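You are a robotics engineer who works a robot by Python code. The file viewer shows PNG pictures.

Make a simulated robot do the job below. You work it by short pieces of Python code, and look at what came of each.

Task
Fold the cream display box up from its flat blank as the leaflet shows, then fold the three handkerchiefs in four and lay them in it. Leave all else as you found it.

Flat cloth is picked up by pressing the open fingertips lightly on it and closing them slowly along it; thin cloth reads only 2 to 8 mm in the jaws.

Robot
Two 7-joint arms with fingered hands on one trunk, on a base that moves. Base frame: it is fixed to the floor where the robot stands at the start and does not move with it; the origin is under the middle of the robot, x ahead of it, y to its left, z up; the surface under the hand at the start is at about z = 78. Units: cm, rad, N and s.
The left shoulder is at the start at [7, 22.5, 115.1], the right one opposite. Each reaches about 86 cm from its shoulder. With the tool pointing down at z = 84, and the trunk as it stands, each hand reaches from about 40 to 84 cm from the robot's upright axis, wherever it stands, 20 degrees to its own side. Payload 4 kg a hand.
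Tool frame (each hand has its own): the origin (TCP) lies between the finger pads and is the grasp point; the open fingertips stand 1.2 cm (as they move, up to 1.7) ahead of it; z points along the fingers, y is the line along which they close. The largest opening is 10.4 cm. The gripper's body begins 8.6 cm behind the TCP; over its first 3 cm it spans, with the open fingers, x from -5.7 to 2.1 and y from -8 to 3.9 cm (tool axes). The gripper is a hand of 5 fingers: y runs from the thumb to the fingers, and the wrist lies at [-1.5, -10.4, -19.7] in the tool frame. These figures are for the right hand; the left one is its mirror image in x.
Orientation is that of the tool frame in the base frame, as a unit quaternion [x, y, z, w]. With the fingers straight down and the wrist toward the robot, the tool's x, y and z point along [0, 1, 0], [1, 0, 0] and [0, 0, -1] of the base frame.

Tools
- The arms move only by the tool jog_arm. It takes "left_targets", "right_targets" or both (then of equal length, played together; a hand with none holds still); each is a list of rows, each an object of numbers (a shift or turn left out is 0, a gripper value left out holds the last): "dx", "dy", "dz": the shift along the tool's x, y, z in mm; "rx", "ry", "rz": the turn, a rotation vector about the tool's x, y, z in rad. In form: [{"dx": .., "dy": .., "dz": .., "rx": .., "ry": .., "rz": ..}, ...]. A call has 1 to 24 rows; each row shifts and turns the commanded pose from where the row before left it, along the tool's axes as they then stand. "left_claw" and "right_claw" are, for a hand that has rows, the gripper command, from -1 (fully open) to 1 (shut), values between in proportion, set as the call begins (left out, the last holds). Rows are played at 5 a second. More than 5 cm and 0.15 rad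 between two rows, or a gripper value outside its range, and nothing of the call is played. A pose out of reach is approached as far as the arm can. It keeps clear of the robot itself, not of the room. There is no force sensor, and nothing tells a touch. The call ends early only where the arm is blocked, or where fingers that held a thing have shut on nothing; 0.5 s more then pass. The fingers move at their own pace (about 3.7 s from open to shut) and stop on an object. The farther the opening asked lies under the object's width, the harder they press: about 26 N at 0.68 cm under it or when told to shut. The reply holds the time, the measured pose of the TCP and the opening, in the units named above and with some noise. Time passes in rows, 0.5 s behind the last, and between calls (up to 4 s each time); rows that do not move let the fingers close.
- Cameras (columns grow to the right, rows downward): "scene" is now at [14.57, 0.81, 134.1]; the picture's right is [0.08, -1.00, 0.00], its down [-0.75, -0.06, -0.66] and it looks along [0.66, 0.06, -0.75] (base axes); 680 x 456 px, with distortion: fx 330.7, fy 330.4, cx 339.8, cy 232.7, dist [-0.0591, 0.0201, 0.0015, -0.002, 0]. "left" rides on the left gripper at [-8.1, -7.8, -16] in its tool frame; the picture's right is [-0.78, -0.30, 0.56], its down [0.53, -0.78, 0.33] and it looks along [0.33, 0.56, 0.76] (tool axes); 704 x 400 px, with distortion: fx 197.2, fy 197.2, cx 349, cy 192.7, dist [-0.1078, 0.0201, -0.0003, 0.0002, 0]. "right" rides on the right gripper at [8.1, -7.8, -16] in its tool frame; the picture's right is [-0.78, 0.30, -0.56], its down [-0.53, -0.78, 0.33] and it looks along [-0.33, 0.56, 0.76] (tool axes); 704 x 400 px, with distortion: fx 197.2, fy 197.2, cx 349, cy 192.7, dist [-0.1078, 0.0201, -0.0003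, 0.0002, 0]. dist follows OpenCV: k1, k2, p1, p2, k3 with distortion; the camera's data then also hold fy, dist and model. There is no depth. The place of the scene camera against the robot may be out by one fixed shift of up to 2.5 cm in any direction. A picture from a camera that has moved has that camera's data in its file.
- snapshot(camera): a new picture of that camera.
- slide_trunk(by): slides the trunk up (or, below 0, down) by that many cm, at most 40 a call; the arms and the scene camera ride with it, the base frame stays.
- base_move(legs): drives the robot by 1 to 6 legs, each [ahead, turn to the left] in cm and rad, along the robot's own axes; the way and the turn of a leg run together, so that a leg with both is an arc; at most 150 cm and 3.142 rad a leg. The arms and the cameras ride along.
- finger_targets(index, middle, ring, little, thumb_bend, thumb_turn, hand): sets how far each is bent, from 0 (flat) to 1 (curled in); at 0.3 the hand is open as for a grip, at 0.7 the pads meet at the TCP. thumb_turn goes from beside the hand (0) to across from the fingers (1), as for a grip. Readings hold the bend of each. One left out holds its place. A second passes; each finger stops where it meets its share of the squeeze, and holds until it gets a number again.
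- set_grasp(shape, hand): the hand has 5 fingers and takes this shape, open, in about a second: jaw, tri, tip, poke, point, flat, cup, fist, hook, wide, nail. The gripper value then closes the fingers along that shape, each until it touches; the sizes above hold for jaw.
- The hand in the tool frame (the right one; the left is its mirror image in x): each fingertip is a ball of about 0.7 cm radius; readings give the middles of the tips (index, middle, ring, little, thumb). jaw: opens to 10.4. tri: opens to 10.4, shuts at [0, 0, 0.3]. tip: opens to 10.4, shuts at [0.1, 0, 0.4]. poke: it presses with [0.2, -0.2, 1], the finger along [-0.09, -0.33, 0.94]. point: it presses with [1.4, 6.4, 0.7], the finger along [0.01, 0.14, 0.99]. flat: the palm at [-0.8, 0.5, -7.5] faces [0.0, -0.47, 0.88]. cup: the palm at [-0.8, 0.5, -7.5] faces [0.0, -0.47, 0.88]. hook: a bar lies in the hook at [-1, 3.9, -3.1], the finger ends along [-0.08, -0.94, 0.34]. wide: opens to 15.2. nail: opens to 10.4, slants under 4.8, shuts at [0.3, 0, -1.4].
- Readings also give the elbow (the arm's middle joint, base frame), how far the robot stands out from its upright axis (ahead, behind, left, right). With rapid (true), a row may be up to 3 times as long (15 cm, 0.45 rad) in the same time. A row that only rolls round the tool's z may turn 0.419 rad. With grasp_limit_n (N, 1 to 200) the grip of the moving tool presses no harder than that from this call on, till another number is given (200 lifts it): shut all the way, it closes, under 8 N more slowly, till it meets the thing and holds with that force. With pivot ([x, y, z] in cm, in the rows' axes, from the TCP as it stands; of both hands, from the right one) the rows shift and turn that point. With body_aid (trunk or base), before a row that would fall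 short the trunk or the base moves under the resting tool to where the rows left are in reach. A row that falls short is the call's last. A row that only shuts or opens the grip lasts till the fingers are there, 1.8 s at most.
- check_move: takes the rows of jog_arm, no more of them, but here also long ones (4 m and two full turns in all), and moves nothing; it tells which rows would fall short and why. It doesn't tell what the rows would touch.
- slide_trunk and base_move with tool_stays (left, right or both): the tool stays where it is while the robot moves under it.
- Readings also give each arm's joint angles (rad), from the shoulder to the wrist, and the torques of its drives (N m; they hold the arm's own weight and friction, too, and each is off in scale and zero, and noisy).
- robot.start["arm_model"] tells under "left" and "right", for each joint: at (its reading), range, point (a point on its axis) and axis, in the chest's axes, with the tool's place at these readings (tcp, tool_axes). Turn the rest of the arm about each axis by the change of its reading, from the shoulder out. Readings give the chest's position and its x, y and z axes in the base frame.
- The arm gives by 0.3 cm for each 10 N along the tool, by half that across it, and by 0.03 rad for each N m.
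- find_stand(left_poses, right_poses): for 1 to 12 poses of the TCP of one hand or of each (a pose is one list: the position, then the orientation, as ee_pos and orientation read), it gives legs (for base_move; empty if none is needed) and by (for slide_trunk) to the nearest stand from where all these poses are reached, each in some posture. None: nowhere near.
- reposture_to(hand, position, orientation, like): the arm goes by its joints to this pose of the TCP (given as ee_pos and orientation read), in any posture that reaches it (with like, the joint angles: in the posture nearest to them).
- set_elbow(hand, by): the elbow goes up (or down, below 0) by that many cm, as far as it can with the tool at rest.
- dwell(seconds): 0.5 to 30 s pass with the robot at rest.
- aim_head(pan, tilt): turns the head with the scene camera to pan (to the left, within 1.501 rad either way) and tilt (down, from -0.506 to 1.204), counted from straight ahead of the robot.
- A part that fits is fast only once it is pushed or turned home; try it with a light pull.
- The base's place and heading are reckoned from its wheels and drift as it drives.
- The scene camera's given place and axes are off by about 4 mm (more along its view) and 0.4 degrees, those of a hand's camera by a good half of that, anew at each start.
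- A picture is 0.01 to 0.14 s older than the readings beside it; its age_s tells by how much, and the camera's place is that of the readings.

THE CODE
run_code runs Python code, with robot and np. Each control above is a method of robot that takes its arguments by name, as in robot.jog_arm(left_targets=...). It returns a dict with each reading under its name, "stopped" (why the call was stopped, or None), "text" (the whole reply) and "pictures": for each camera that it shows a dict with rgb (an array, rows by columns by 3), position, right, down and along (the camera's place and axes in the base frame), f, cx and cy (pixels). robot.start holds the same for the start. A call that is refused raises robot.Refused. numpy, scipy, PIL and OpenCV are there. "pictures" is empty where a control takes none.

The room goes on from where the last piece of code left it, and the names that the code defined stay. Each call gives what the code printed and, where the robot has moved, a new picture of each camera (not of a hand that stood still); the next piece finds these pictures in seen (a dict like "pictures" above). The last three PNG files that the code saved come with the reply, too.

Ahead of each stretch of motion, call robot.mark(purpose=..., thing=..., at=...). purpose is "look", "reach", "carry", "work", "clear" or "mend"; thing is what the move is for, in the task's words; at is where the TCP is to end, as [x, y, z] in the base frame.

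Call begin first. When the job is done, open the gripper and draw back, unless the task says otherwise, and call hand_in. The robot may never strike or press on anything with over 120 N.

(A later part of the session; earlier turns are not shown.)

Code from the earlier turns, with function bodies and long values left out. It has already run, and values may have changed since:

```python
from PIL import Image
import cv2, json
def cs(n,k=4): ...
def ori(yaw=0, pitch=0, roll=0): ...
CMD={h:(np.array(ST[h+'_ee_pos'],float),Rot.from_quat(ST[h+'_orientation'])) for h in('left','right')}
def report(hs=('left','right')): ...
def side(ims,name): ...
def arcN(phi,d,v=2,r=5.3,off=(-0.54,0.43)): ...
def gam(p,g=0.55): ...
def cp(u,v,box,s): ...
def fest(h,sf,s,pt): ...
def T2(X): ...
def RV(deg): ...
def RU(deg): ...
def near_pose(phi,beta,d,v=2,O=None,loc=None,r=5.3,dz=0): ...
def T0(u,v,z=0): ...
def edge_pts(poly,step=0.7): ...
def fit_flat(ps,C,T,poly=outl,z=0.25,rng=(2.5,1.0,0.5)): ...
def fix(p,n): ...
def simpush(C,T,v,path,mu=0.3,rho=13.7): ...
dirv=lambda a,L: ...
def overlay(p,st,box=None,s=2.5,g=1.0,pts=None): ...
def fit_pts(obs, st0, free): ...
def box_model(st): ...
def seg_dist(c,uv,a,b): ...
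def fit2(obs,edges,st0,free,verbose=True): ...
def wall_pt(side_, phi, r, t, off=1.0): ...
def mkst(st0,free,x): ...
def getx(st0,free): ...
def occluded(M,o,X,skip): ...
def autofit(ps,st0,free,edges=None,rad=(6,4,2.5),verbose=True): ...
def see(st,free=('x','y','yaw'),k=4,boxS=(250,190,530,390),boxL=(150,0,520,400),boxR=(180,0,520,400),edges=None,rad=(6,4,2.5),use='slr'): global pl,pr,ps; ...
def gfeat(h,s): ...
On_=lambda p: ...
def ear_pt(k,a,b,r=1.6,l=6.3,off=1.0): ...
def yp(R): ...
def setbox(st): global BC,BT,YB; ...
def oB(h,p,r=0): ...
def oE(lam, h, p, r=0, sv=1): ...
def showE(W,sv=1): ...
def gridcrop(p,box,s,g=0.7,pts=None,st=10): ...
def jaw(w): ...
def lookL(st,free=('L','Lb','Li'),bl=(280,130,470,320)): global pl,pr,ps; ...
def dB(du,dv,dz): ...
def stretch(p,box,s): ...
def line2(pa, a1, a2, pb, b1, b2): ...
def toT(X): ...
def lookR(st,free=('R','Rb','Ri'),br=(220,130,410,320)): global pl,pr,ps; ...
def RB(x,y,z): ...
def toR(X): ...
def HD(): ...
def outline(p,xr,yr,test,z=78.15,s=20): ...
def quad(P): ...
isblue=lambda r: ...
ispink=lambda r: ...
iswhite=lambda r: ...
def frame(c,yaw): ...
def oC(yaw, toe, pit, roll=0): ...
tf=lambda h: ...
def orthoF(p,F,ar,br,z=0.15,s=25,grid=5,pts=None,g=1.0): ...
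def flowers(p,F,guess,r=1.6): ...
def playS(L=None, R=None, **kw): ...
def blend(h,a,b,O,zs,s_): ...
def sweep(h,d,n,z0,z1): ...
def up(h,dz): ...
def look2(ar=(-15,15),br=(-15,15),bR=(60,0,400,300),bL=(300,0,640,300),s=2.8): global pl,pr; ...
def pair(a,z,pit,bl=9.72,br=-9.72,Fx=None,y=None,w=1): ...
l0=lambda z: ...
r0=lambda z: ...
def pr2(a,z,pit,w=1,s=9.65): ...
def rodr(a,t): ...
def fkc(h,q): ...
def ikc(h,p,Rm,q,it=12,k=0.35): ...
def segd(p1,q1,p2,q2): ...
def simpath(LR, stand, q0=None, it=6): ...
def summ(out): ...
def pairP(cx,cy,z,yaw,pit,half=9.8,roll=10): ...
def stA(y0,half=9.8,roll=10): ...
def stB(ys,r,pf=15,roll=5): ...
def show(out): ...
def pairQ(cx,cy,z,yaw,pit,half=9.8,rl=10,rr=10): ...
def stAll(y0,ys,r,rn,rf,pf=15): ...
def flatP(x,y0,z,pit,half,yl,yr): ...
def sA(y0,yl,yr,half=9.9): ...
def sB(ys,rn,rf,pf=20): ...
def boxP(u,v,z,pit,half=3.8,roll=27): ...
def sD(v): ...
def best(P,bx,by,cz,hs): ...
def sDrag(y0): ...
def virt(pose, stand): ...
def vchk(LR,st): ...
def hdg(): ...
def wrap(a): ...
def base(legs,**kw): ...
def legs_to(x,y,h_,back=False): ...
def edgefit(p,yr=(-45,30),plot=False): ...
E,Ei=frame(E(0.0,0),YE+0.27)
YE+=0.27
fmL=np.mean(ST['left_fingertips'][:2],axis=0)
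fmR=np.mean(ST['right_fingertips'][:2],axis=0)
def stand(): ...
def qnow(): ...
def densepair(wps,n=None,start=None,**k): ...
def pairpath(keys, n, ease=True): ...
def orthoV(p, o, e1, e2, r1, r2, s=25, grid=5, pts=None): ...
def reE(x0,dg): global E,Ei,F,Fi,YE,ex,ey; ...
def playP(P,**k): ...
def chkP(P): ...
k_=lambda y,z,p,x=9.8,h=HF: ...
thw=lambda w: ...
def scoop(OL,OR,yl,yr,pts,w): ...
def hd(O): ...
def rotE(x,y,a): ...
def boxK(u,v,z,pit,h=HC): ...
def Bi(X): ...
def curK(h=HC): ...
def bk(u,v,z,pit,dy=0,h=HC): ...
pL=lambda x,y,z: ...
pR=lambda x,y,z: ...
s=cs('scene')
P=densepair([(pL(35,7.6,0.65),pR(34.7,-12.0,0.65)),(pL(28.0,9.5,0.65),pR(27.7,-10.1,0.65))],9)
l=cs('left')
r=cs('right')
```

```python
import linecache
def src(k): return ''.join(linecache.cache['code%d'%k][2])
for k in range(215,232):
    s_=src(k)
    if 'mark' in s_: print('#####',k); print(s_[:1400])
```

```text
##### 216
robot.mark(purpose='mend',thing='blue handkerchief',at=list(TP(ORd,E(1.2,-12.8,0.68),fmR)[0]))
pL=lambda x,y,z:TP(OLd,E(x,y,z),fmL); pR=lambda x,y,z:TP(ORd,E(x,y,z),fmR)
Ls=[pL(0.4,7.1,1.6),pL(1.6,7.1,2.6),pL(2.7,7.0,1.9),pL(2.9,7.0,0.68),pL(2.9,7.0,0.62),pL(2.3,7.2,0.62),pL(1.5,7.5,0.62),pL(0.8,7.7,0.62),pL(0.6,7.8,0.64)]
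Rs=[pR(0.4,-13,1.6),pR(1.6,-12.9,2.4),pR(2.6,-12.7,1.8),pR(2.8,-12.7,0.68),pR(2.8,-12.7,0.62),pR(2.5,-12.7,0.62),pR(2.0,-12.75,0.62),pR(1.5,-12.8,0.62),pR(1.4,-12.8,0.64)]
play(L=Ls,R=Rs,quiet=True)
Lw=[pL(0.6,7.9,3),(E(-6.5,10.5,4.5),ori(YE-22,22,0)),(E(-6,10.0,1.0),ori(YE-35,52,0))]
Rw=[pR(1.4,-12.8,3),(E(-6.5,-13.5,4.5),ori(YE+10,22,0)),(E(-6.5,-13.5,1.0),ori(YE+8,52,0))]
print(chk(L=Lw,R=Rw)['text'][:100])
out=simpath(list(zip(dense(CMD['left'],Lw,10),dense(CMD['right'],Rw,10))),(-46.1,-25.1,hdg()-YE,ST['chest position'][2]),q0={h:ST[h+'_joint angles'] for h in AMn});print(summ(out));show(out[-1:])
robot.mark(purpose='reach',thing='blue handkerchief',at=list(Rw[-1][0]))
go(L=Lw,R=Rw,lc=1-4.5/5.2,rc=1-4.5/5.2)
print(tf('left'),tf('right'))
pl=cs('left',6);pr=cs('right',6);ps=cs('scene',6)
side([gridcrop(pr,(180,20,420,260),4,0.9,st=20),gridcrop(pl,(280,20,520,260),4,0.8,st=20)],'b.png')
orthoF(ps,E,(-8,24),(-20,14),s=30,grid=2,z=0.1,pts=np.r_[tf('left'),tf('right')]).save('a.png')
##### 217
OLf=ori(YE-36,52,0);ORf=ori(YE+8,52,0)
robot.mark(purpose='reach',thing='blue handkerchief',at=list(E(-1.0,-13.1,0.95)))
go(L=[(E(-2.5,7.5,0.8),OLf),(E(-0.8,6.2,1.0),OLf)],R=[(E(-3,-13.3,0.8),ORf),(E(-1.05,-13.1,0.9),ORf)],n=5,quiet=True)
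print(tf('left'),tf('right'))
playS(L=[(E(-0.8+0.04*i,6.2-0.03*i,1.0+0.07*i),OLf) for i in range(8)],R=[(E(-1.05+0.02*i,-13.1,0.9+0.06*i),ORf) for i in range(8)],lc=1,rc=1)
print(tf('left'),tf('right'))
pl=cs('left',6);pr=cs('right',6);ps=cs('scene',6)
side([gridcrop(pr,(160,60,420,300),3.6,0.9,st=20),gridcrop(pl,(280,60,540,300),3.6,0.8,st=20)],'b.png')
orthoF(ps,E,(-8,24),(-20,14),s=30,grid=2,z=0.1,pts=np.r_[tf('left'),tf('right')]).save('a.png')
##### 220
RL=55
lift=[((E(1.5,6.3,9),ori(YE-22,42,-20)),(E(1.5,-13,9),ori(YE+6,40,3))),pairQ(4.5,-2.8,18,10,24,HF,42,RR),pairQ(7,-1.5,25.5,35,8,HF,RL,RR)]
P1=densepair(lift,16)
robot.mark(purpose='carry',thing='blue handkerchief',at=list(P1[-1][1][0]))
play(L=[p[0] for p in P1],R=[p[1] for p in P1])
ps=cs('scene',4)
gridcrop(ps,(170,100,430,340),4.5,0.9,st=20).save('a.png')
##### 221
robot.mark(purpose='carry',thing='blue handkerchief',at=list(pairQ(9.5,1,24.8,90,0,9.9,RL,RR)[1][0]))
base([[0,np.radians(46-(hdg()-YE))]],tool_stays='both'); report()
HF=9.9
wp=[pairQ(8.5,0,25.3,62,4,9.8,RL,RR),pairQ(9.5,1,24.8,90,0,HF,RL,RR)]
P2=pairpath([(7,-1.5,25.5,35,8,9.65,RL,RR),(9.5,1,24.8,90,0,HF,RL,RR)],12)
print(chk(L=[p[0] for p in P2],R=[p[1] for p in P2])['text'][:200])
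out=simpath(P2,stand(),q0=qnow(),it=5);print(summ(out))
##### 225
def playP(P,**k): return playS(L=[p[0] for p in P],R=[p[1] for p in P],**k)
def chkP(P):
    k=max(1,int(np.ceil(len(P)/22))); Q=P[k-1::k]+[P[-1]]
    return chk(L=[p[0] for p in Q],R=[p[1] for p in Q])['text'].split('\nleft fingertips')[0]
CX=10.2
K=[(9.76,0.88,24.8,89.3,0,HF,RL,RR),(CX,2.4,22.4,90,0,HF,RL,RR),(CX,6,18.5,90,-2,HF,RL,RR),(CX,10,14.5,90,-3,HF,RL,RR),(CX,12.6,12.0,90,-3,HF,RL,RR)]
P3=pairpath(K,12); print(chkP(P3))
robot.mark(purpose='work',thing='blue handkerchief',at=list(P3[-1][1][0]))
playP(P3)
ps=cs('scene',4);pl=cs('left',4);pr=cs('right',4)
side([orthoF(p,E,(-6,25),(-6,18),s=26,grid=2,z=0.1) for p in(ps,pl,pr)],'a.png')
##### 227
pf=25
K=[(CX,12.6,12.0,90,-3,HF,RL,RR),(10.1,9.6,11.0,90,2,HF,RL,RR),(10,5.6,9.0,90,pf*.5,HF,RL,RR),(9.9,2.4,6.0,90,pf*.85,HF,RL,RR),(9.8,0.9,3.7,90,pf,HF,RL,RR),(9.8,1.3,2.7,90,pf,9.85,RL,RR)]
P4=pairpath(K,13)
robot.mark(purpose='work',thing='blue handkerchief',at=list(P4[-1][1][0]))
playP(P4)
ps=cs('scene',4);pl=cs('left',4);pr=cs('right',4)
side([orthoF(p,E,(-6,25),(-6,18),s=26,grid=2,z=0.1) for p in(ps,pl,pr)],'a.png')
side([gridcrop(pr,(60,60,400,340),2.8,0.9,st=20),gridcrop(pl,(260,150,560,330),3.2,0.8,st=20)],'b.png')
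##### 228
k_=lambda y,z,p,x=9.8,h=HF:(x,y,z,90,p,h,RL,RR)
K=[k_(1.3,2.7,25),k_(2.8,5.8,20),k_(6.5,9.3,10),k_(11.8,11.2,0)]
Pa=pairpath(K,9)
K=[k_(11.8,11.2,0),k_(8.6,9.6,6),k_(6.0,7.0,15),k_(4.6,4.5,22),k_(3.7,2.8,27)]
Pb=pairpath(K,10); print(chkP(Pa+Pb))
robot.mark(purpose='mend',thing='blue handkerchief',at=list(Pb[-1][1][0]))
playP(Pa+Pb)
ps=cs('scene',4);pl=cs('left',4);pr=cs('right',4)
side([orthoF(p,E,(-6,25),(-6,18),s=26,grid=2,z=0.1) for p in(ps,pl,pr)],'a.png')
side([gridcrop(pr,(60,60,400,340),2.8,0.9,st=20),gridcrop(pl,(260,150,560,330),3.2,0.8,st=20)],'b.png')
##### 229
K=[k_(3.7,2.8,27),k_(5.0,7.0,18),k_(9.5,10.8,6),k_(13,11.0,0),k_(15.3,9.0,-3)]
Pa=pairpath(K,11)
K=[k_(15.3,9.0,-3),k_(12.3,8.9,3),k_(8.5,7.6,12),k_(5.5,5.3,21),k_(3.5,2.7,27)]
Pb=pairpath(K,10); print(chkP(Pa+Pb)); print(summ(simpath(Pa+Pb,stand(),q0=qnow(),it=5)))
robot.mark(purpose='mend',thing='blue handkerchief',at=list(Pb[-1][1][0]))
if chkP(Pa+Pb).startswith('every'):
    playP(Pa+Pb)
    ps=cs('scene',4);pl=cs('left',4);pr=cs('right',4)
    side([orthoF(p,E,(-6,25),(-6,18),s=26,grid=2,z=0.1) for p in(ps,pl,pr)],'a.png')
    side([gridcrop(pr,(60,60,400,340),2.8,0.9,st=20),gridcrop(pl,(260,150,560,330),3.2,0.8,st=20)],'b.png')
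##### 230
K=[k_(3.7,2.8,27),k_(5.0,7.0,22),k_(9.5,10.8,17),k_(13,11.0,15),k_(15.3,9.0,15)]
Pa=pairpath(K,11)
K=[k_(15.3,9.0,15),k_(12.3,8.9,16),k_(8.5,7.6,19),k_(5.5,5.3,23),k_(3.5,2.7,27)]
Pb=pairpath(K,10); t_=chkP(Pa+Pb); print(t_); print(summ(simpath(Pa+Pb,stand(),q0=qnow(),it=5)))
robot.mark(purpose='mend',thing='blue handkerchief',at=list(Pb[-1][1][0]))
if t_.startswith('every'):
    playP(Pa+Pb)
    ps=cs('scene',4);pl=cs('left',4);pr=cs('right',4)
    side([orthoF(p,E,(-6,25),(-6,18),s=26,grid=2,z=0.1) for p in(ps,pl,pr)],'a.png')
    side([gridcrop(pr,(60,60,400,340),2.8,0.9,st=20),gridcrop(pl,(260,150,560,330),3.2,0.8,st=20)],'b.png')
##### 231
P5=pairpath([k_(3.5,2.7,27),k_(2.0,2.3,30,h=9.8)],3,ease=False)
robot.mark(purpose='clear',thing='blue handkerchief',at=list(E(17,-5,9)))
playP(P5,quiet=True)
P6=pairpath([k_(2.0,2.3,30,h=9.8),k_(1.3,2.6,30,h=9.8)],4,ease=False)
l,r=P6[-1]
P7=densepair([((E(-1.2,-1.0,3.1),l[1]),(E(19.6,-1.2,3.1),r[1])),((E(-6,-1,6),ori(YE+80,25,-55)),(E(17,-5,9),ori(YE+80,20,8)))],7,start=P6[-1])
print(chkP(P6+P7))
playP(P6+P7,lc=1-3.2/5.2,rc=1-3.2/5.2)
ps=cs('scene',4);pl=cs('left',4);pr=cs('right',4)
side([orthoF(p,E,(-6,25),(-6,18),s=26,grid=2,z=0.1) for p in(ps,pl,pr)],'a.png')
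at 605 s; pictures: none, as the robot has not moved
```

```python
def flowers(p,xr,yr,kind='pink',z=0.15):
    im=orthoF(p,E,xr,yr,z=z,s=20,grid=1000); a=im.raw.astype(float)
    R_,G_,B_=a[...,0],a[...,1],a[...,2]
    if kind=='pink': m=((R_>G_*1.55)&(R_>B_*1.15)&(R_>50)).astype(np.uint8)
    else: m=((R_>G_*1.5)&(R_>B_*1.5)&(R_>70)).astype(np.uint8)
    m=cv2.morphologyEx(m,cv2.MORPH_OPEN,np.ones((13,13),np.uint8))
    m2=cv2.morphologyEx(m,cv2.MORPH_CLOSE,np.ones((9,9),np.uint8))
    cs_,h=cv2.findContours(m2,cv2.RETR_CCOMP,cv2.CHAIN_APPROX_NONE); out=[]
    for c,hh in zip(cs_,h[0] if h is not None else []):
        if hh[3]>=0 and 200<cv2.contourArea(c)<2500:
            M=cv2.moments(c); out.append((round(xr[1]-(M['m01']/M['m00']+.5)/20,2),round(yr[1]-(M['m10']/M['m00']+.5)/20,2)))
    return sorted(out)
l=cs('left'); r=cs('right')
for p in(l,r): print(flowers(p,(20,66),(-24,16)))
a0=(40.5,5.2); b0=(37.6,-13.3); ZD=0.80
P=densepair([(pL(29.5,9.0,2.6),pR(29,-10.5,2.6)),(pL(a0[0]-1,a0[1]+.3,2.8),pR(b0[0]-1,b0[1]+.3,2.8)),(pL(*a0,1.4)+(2,),pR(*b0,1.4)+(2,)),(pL(*a0,ZD)+(4,),pR(*b0,ZD)+(4,))],10)
print(chkP(P))
robot.mark(purpose='mend',thing='pink handkerchief',at=[float(x) for x in pL(35,6.5,ZD)[0]])
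playP(P)
print(tf('left')[:2],tf('right')[:2])
P=densepair([(pL(a0[0]-5.0,a0[1]+1.0,ZD),pR(b0[0]-3.5,b0[1]+1.0,ZD))],8)
playP(P)
print(tf('left')[:2],tf('right')[:2])
l=cs('left'); r=cs('right')
for p in(l,r): print(flowers(p,(20,66),(-24,16)))
side([orthoF(l,E,(22,62),(-24,14),s=18),orthoF(r,E,(22,62),(-24,14),s=18)],'a.png')
```

```text
[(37.71, -9.65), (39.75, 2.8)]
[(37.69, -9.76), (39.69, 2.68)]
every row is in reach
left pos [56.99 50.86 79.65] err [-0.13 -0.05  0.15] rot err [-0.001 -0.001 -0.001] w 10.1 tri bend [0.3, 0.3, 0.95, 0.96, 0.32, 0.97]
   q [1.173, 0.321, -1.438, 0.77, 1.244, -0.71, 0.103] tq [19.01, 1.15, 5.47, 2.33, 0.01, 0.84, 0.17] elbow [17.8, 53.5, 108.6]
right pos [57.33 29.7  79.6 ] err [-0.08 -0.09  0.17] rot err [ 0.002 -0.001  0.004] w 10.23 tri bend [0.3, 0.3, 0.95, 0.96, 0.29, 0.97]
   q [0.733, 0.091, -0.742, 1.19, 0.162, -1.239, 0.63] tq [19.68, -0.6, 2.93, 6.19, -0.62, 0.64, -0.12] elbow [31.5, -0.3, 97.2]
[[40.24  4.26  1.02]
 [40.69  6.08  0.92]] [[ 37.37 -12.49   0.98]
 [ 37.86 -14.18   0.94]]
left pos [51.94 51.09 79.61] err [-0.08 -0.06  0.11] rot err [-0.001 -0.001 -0.001] w 10.1 tri bend [0.3, 0.3, 0.95, 0.96, 0.32, 0.97]
   q [1.154, 0.52, -1.503, 1.112, 1.11, -0.712, 0.337] tq [17.65, 1.62, 7.01, 1.74, 0.06, 0.82, 0.09] elbow [13.4, 58.3, 109.0]
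right pos [53.72 30.14 79.5 ] err [-0.08 -0.11  0.07] rot err [ 0.002 -0.002  0.002] w 10.23 tri bend [0.3, 0.3, 0.95, 0.96, 0.29, 0.97]
   q [0.672, 0.101, -0.782, 1.316, 0.124, -1.306, 0.698] tq [18.63, -2.19, 2.63, 5.55, -0.76, 0.54, -0.11] elbow [30.2, -1.2, 96.0]
[[35.28  5.25  0.98]
 [35.73  7.07  0.88]] [[ 33.87 -11.52   0.88]
 [ 34.35 -13.21   0.84]]
[(37.85, -9.74), (39.88, 2.75), (50.16, -12.13), (52.21, 0.3)]
[(37.84, -9.79), (39.81, 2.68), (50.11, -12.19), (52.11, 0.21)]
at 609 s; pictures: scene, right, left, a.png
```

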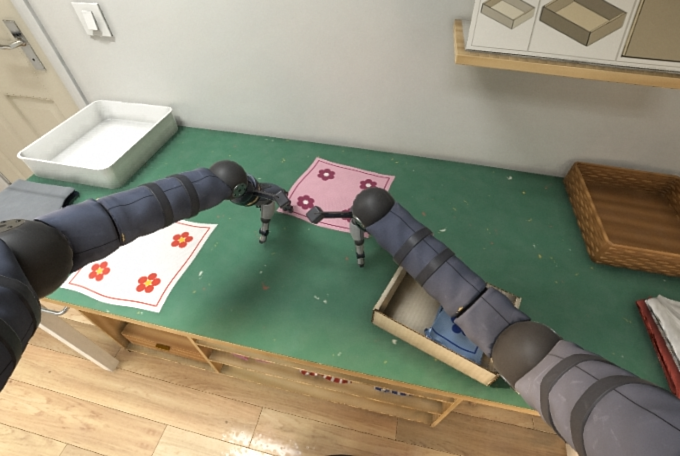

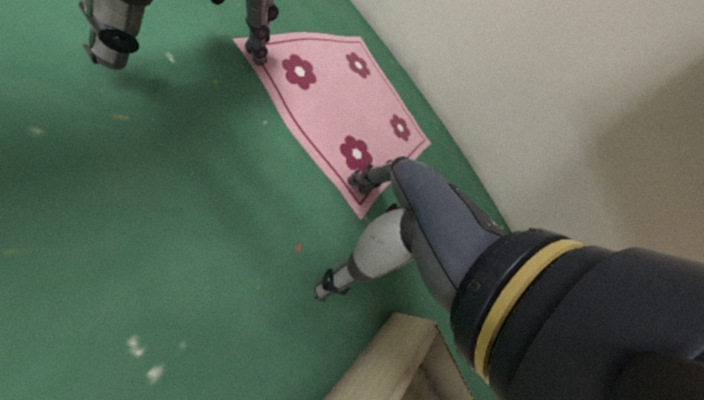

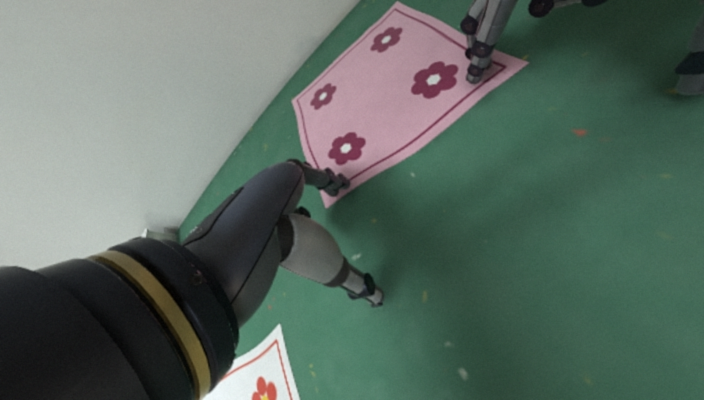

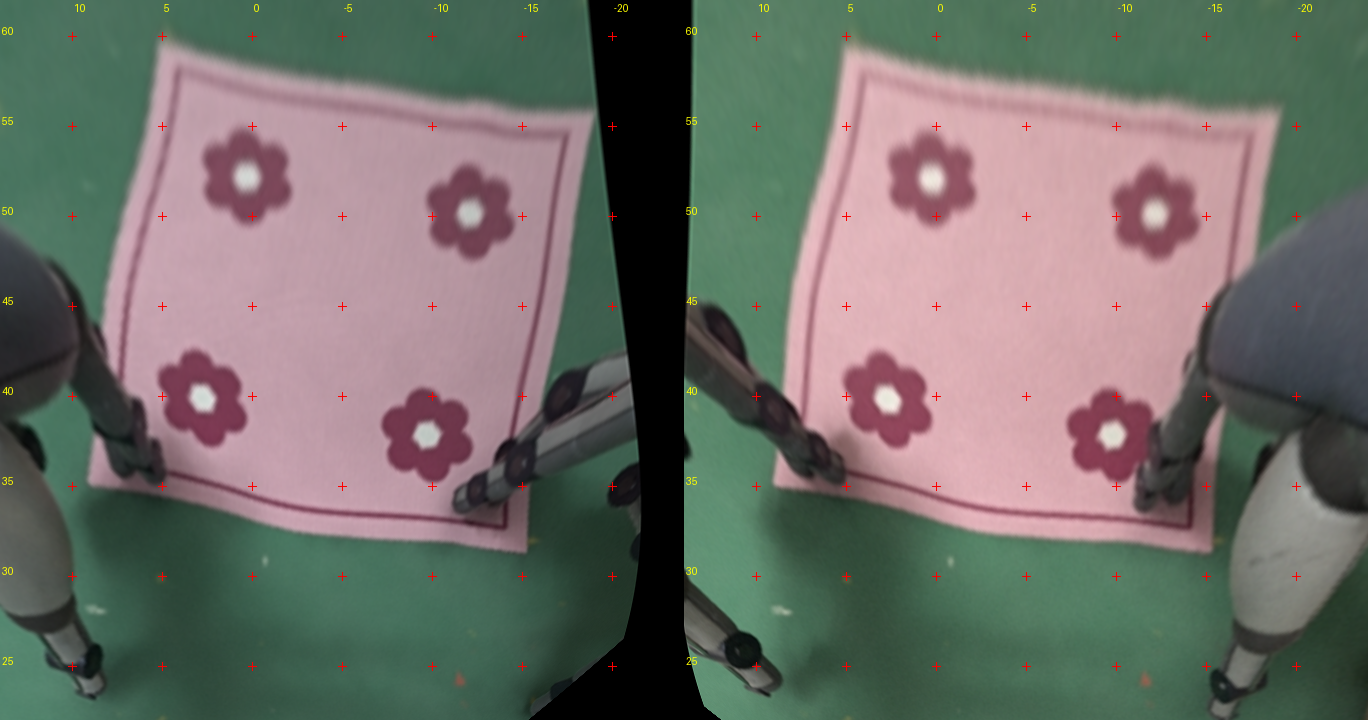

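```python
a0=(39.2,5.6); b0=(36.0,-13.0); ZD=0.50
P=densepair([(pL(a0[0]-1.5,a0[1]+.2,1.5),pR(b0[0]-1,b0[1]+.2,1.5)),(pL(*a0,1.1)+(2,),pR(*b0,1.1)+(2,)),(pL(*a0,ZD)+(4,),pR(*b0,ZD)+(4,))],5)
robot.mark(purpose='mend',thing='pink handkerchief',at=[float(x) for x in pL(33,7.5,ZD)[0]])
playP(P)
print(tf('left')[:2],tf('right')[:2])
P=densepair([(pL(a0[0]-5.0,a0[1]+1.0,ZD),pR(b0[0]-3.5,b0[1]+1.0,ZD))],6)
playP(P)
print(tf('left')[:2],tf('right')[:2])
l=cs('left'); r=cs('right')
for p in(l,r): print(flowers(p,(20,66),(-24,16)))
side([orthoF(l,E,(22,62),(-24,14),s=18),orthoF(r,E,(22,62),(-24,14),s=18)],'a.png')
```

```text
left pos [55.67 51.02 79.47] err [-0.1  -0.09  0.27] rot err [-0.002 -0.006 -0.001] w 10.1 tri bend [0.3, 0.3, 0.95, 0.96, 0.32, 0.97]
   q [1.164, 0.377, -1.463, 0.862, 1.211, -0.7, 0.169] tq [17.14, 1.33, 5.06, 2.16, 0.03, 0.56, 0.17] elbow [16.6, 54.9, 108.7]
right pos [55.73 29.72 79.4 ] err [-0.05 -0.12  0.27] rot err [ 0.005 -0.008  0.002] w 10.21 tri bend [0.3, 0.3, 0.95, 0.96, 0.29, 0.97]
   q [0.7, 0.103, -0.764, 1.251, 0.143, -1.258, 0.667] tq [17.59, -1.34, 2.15, 4.83, -0.42, 0.54, -0.14] elbow [30.9, -1.0, 96.6]
[[38.96  4.62  0.86]
 [39.48  6.34  0.79]] [[ 35.8  -12.24   0.82]
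 [ 36.28 -13.92   0.78]]
left pos [50.65 51.23 79.45] err [-0.03 -0.12  0.25] rot err [ 0.001 -0.009 -0.002] w 10.15 tri bend [0.3, 0.3, 0.95, 0.96, 0.31, 0.97]
   q [1.147, 0.565, -1.515, 1.18, 1.077, -0.703, 0.384] tq [14.98, 2.22, 5.6, 1.29, 0.15, -0.11, 0.05] elbow [12.2, 59.3, 109.1]
right pos [52.18 30.13 79.4 ] err [ 0.01 -0.17  0.27] rot err [ 0.005 -0.008  0.002] w 10.21 tri bend [0.3, 0.3, 0.95, 0.96, 0.3, 0.97]
   q [0.637, 0.103, -0.789, 1.374, 0.093, -1.33, 0.719] tq [15.95, -2.18, 1.57, 4.85, 0.02, 0.15, -0.2] elbow [29.4, -1.6, 95.2]
[[34.03  5.58  0.86]
 [34.47  7.37  0.74]] [[ 32.35 -11.3    0.82]
 [ 32.75 -12.94   0.7 ]]
[(34.3, -8.75), (35.32, 3.81), (46.69, -10.35), (47.77, 2.23)]
[(34.29, -8.85), (35.24, 3.66), (46.63, -10.42), (47.64, 2.12)]
at 612 s; pictures: scene, right, left, a.png
```

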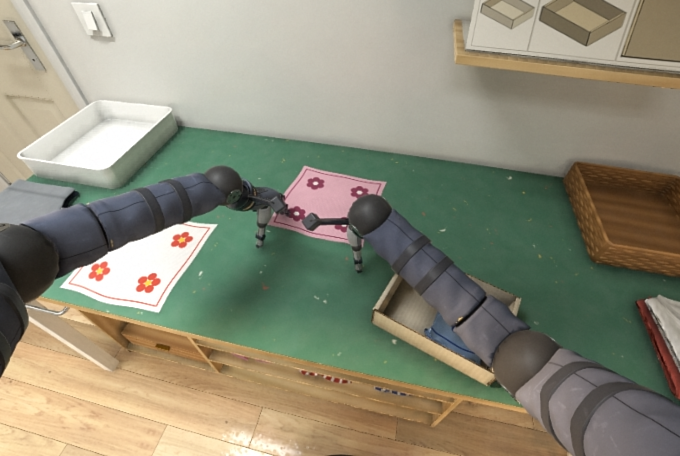

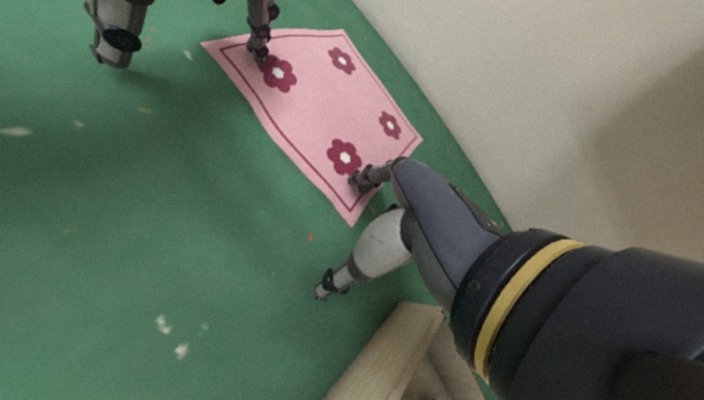

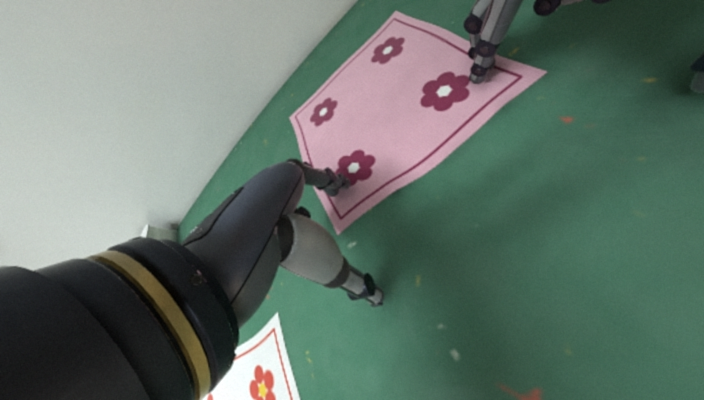

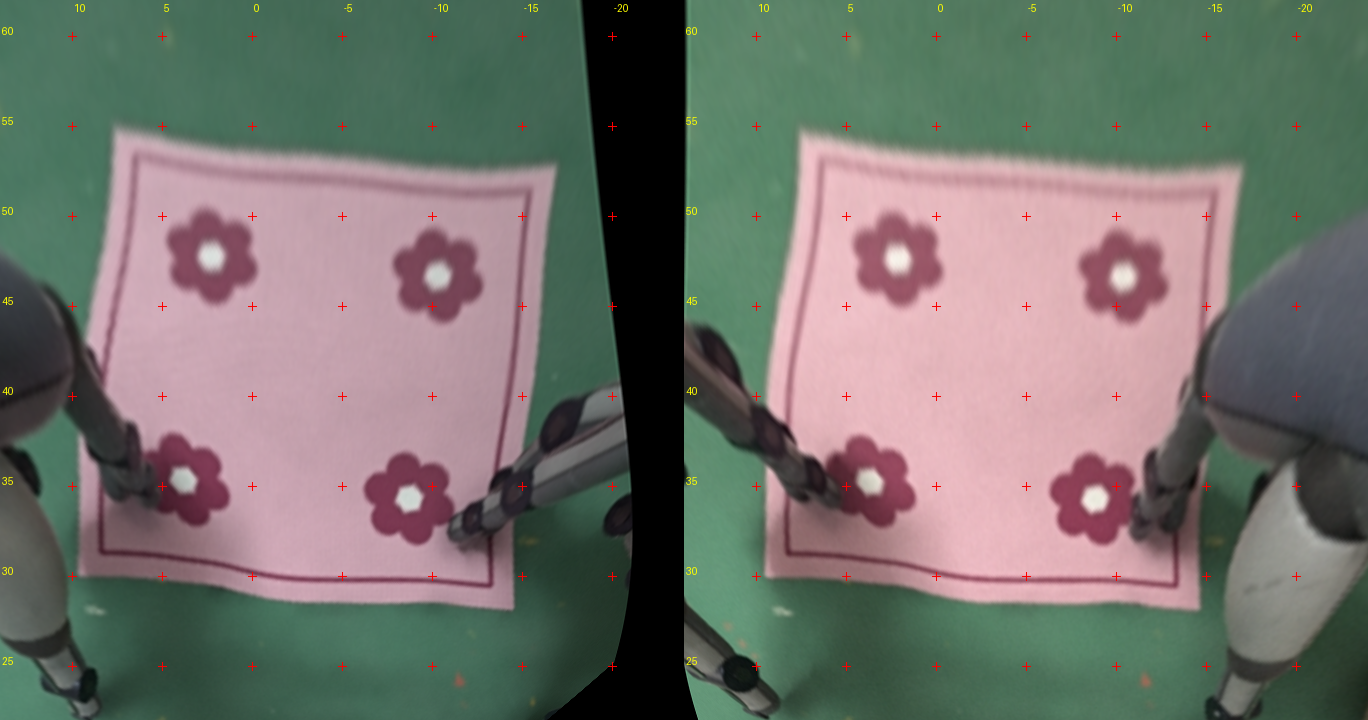

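```python
P=densepair([(pL(26.5,9.5,ZD),pR(26.7,-9.2,ZD))],7)
robot.mark(purpose='carry',thing='pink handkerchief',at=[float(x) for x in pL(1.5,6.0,ZD)[0]])
playP(P,quiet=True)
print(tf('left')[:2],tf('right')[:2])
l=cs('left',2); r=cs('right',2)
f0=flowers(l,(10,66),(-24,16)); print(f0)
if f0 and f0[0][0]<29.3:
    base([[-14,0]]); report()
    print(tf('left'),tf('right'))
l=cs('left'); r=cs('right'); s=cs('scene')
for p in(l,r): print(flowers(p,(0,66),(-24,16)),edgefit(p))
print(edgefit(s))
side([orthoF(l,E,(-4,40),(-24,14),s=18),orthoF(r,E,(-4,40),(-24,14),s=18)],'a.png')
```

```text
[[26.31  8.53  0.84]
 [26.63 10.21  0.83]] [[ 26.58  -8.56   0.82]
 [ 26.97 -10.2    0.71]]
[(27.77, 6.8), (28.03, -5.9), (40.32, 6.36), (40.5, -6.26)]
base in E [-46.7 -26.5] heading 12.4 None
left pos [29.27 48.22 79.49] err [0. 0. 0.] rot err [0. 0. 0.] w 10.26 tri bend [0.3, 0.31, 0.95, 0.96, 0.3, 0.97]
   q [1.079, 0.817, -1.504, 1.515, 0.944, -0.714, 0.52] tq [13.77, 2.69, 6.96, 1.43, -0.15, 0.58, 0.13] elbow [-8.2, 58.9, 109.6]
right pos [32.72 27.29 79.44] err [0. 0. 0.] rot err [0. 0. 0.] w 10.04 tri bend [0.3, 0.34, 0.95, 0.96, 0.3, 0.97]
   q [0.552, 0.059, -0.85, 1.506, -0.005, -1.433, 0.803] tq [14.12, -2.33, 2.24, 4.01, -0.55, 0.45, -0.15] elbow [13.7, -5.8, 93.5]
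[[12.45  5.84  0.89]
 [12.81  7.63  0.81]
 [ 6.92 10.29  7.14]
 [ 7.11 11.41  7.74]
 [ 1.13  8.66  1.54]] [[ 12.68 -11.15   0.87]
 [ 12.63 -12.97   0.79]
 [  7.25 -15.84   7.27]
 [  7.38 -16.92   7.71]
 [  1.35 -14.92   1.46]]
[(13.63, -8.56), (25.85, 3.78), (26.06, -8.83)] {'x0': np.float64(-0.17), 'deg': 0.02, 'n': 85, 'sd': np.float64(0.01), 'y': (np.float64(-15.0), np.float64(29.0))}
[(13.42, 4.01), (13.68, -8.65), (25.82, 3.7), (26.11, -8.93)] {'x0': np.float64(-0.13), 'deg': 0.1, 'n': 62, 'sd': np.float64(0.01), 'y': (np.float64(-23.0), np.float64(9.0))}
{'x0': np.float64(-0.24), 'deg': 0.07, 'n': 102, 'sd': np.float64(0.03), 'y': (np.float64(-23.0), np.float64(29.0))}
at 616 s; pictures: scene, right, left, a.png
```

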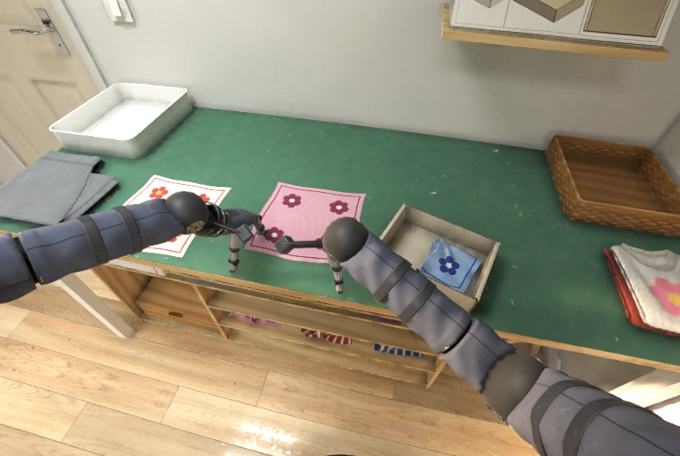

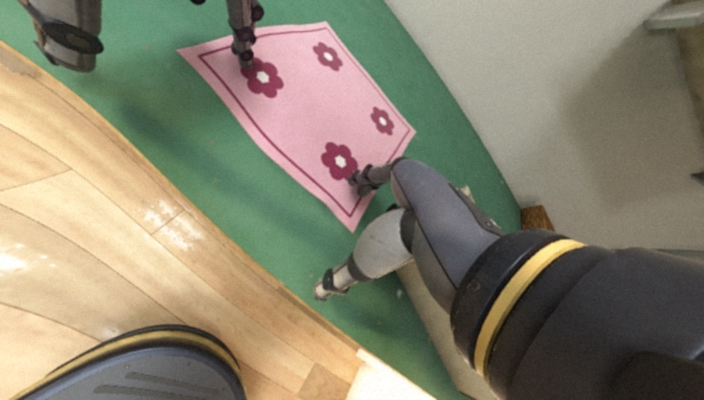

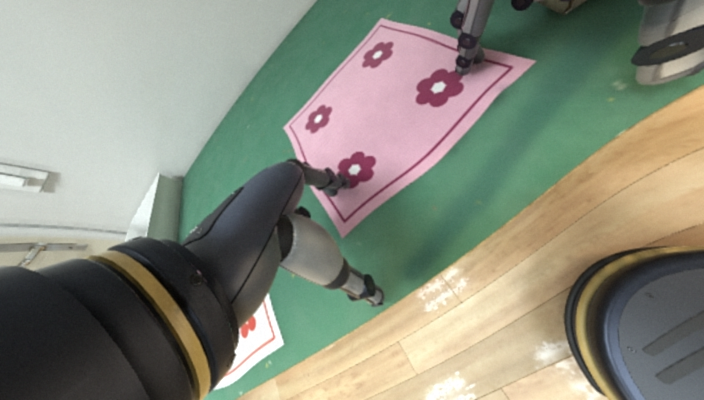

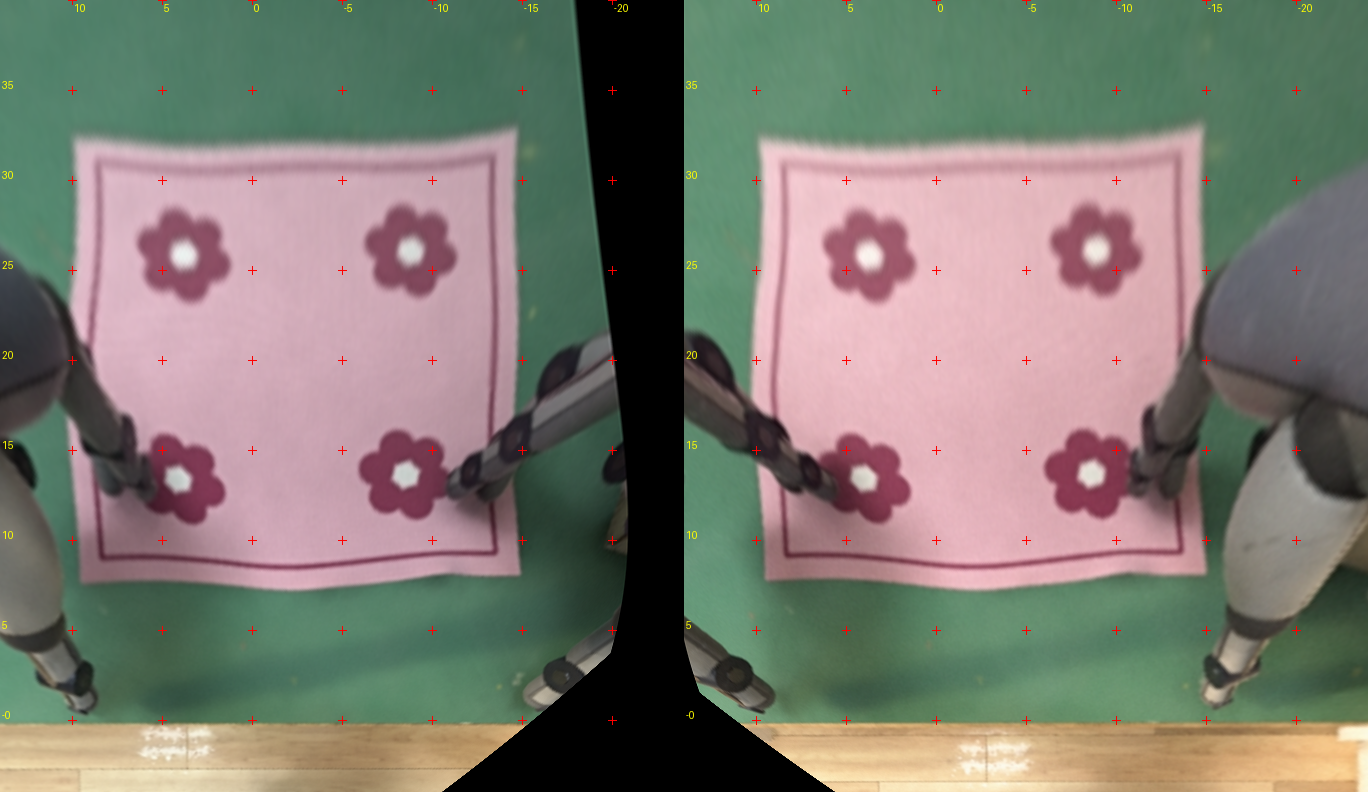

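```python
reE(-0.15,0.05)
OLd=ori(YE-10,-3,0);ORd=ori(YE+14,-3,-2)
a=tf('left')[:2].mean(0); b=tf('right')[:2].mean(0); print(a,b)
cl=Ei(CMD['left'][0]+CMD['left'][1].apply(fmL)); cr=Ei(CMD['right'][0]+CMD['right'][1].apply(fmR)); print(cl,cr)
tl=(cl[0]-10.55,cl[1]-1.0); tr_=(cr[0]-10.95,cr[1]-1.0)
P=densepair([(pL(cl[0]-1.0,cl[1],ZD+0.02)+(1.5,),pR(cr[0]-1.0,cr[1],ZD+0.04)+(1.5,)),(pL(*tl,ZD+0.04),pR(*tr_,ZD+0.06))],10)
print(chkP(P))
playP(P)
print(tf('left')[:2],tf('right')[:2])
l=cs('left'); r=cs('right'); s=cs('scene')
for p in(l,r): print(flowers(p,(-4,40),(-24,16)))
side([orthoF(l,E,(-6,26),(-20,14),s=22,grid=2),orthoF(r,E,(-6,26),(-20,14),s=22,grid=2)],'a.png')
```

```text
[12.785  6.725  0.85 ] [ 12.795 -12.07    0.83 ]
[12.72669712  6.72495306  0.83078138] [ 12.95303897 -12.01673547   0.88106949]
every row is in reach
left pos [19.25 45.64 79.45] err [0.25 0.01 0.21] rot err [-0.002 -0.011  0.003] w 10.29 tri bend [0.3, 0.3, 0.95, 0.96, 0.3, 0.97]
   q [0.929, 1.051, -1.47, 1.908, 0.681, -0.759, 0.766] tq [8.75, 6.0, 4.7, 2.85, 0.34, -0.11, 0.04] elbow [-16.1, 61.1, 110.2]
right pos [22.25 24.84 79.39] err [0.21 0.16 0.2 ] rot err [ 0.001 -0.01   0.003] w 10.18 tri bend [0.3, 0.31, 0.95, 0.96, 0.3, 0.97]
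   q [0.361, 0.099, -0.965, 1.822, -0.15, -1.609, 0.909] tq [9.06, -2.65, 0.44, 3.8, 0.39, -0.38, -0.2] elbow [8.8, -8.9, 90.4]
[[2.31 4.81 0.88]
 [2.7  6.64 0.84]] [[  2.1  -12.01   0.81]
 [  2.41 -13.81   0.75]]
[(3.74, -9.49), (16.21, -9.94), (16.3, 2.7)]
[(3.66, 3.15), (3.73, -9.53), (16.13, 2.61), (16.18, -9.99)]
at 619 s; pictures: scene, right, left, a.png
```

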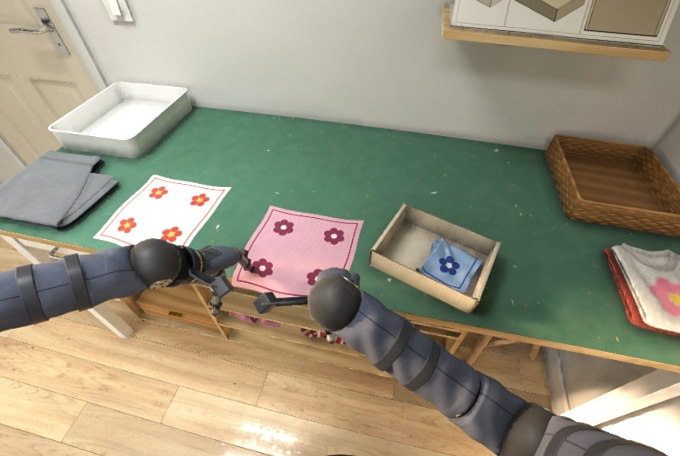

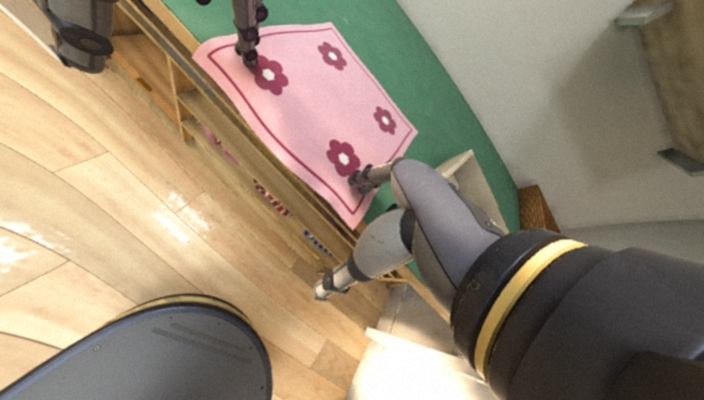

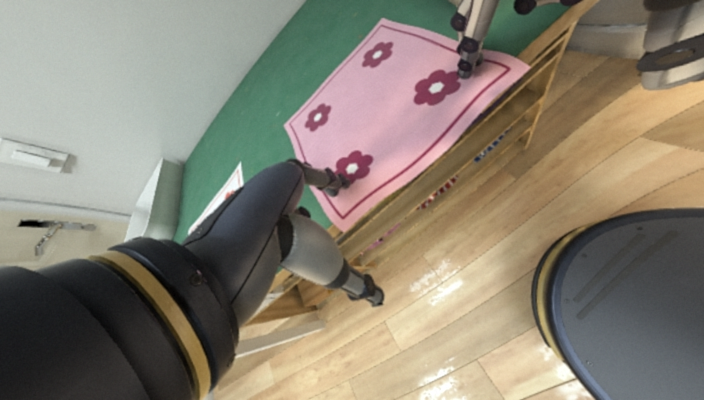

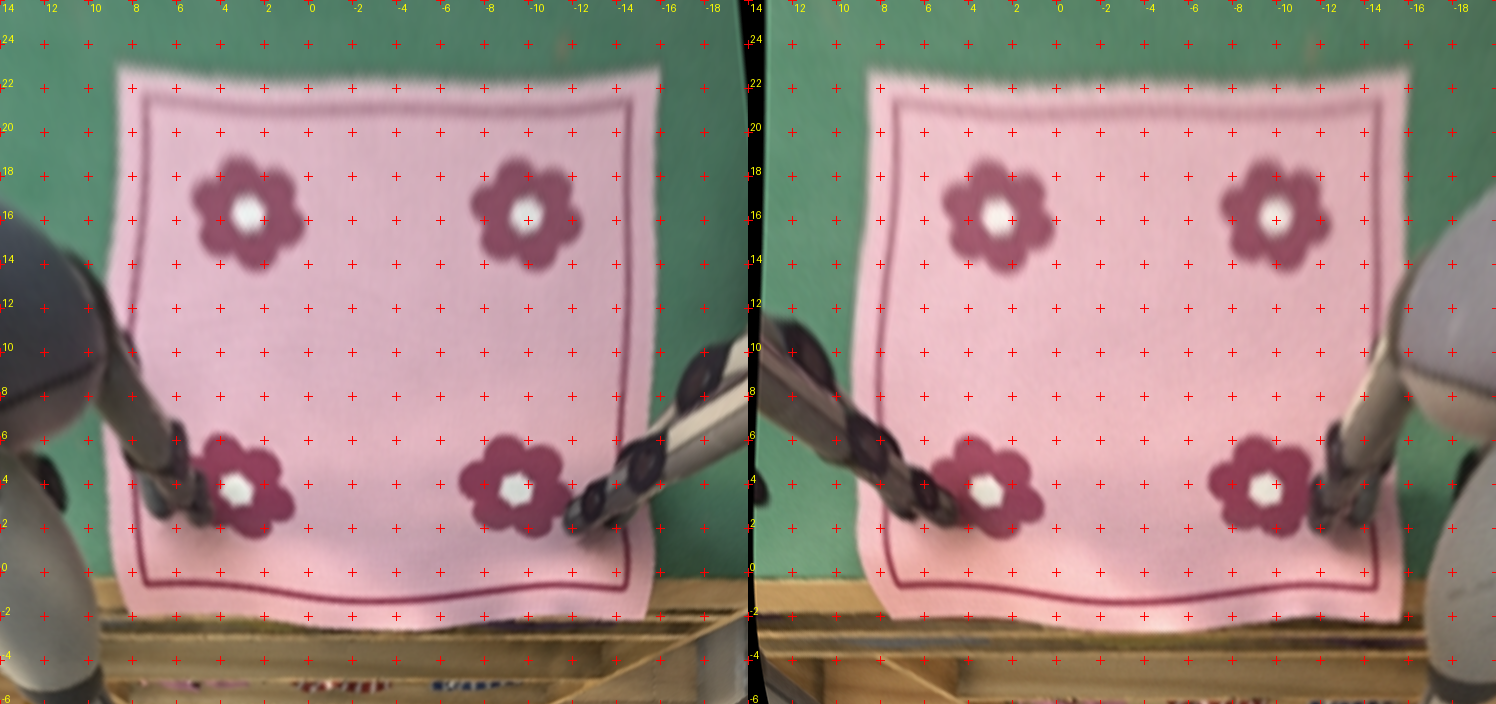

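```python
for p in(l,r,s): print(edgefit(p))
Ls=[pL(tl[0]-0.45,tl[1],ZD+0.04),pL(tl[0]-0.85,tl[1],ZD+0.04),pL(tl[0]-0.85,tl[1],ZD+0.1)]
Rs=[pR(tr_[0]-0.5,tr_[1],ZD+0.06),pR(tr_[0]-0.95,tr_[1],ZD+0.06),pR(tr_[0]-0.95,tr_[1],ZD+0.1)]
P0=list(zip(Ls,Rs))
OLf=ori(YE-36,52,0);ORf=ori(YE+8,52,0)
wps=[(pL(tl[0]-0.85,tl[1]+0.1,3),pR(tr_[0]-0.95,tr_[1],3)),((E(-6.5,10.3,4.5),ori(YE-22,22,0)),(E(-6.5,-13.8,4.5),ori(YE+10,22,0))),((E(-6,10.0,1.0),OLf),(E(-6.5,-13.8,1.0),ORf))]
P=densepair(wps,start=P0[-1]); t_=chkP(P0+P); print(len(P),t_,summ(simpath(P0+P,stand(),q0=qnow(),it=5)))
if t_.startswith('every'):
    playP(P0,quiet=True)
    robot.mark(purpose='reach',thing='pink handkerchief',at=[float(x) for x in E(-1.05,-13.4,0.9)])
    playP(P,lc=1-4.5/5.2,rc=1-4.5/5.2)
    print(tf('left'),tf('right'))
    l=cs('left',6);r=cs('right',6);s=cs('scene',6)
    for p in(l,r,s): print(flowers(p,(-4,40),(-24,16)),edgefit(p))
    side([gridcrop(r,(180,20,420,260),3.4,0.9,st=20),gridcrop(l,(280,20,520,260),3.4,0.8,st=20)],'b.png')
    side([orthoF(p,E,(-6,26),(-20,14),s=15,grid=2,z=0.1) for p in(s,l,r)],'a.png')
```

```text
{'x0': np.float64(-0.08), 'deg': -0.25, 'n': 13, 'sd': np.float64(0.03), 'y': (np.float64(-22.0), np.float64(10.0))}
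{'x0': np.float64(-0.18), 'deg': 0.13, 'n': 12, 'sd': np.float64(0.01), 'y': (np.float64(-26.0), np.float64(13.0))}
{'x0': np.float64(-0.07), 'deg': -0.02, 'n': 37, 'sd': np.float64(0.03), 'y': (np.float64(-44.0), np.float64(9.0))}
12 every row is in reach {'err': np.float64(0.07), 'mg': np.float64(0.23), 'arm': np.float64(27.1), 'trunk': np.float64(20.1), 'tab': np.float64(16.0)}
left pos [16.07 48.5  78.94] err [ 0.09  0.03 -0.06] rot err [-0.003  0.001 -0.   ] w 4.4 tri bend [0.53, 0.52, 0.95, 0.96, 0.53, 1.0]
   q [-0.075, 0.867, -0.426, 1.415, -0.201, 0.806, 0.871] tq [6.54, 11.31, 5.63, 5.16, 0.76, 0.74, 0.19] elbow [-28.5, 53.1, 98.8]
right pos [19.12 24.97 78.94] err [ 0.03  0.1  -0.06] rot err [0.002 0.005 0.   ] w 4.62 tri bend [0.53, 0.52, 0.95, 0.96, 0.51, 1.0]
   q [0.211, 0.171, -1.44, 1.581, -1.326, -1.482, 1.7] tq [8.3, -4.28, 1.36, 5.94, -1.33, 0.1, -0.2] elbow [4.3, -12.8, 88.8]
[[-4.76  7.98  2.96]
 [-3.6   9.43  3.07]
 [-8.28 14.84  3.8 ]
 [-8.1  16.12  4.17]
 [-7.21 11.   -1.59]] [[ -4.39 -12.56   3.14]
 [ -4.18 -14.32   3.1 ]
 [-11.03 -16.89   3.87]
 [-11.28 -18.16   4.03]
 [ -8.06 -13.93  -1.69]]
[] None
[] {'x0': np.float64(-1.17), 'deg': 1.36, 'n': 17, 'sd': np.float64(0.04), 'y': (np.float64(9.0), np.float64(22.0))}
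[(2.89, 2.6), (2.9, -10.25), (15.52, -10.77), (15.54, 2.01)] {'x0': np.float64(-0.12), 'deg': 0.01, 'n': 91, 'sd': np.float64(0.03), 'y': (np.float64(-44.0), np.float64(29.0))}
at 623 s; pictures: scene, right, left, b.png, a.png
```

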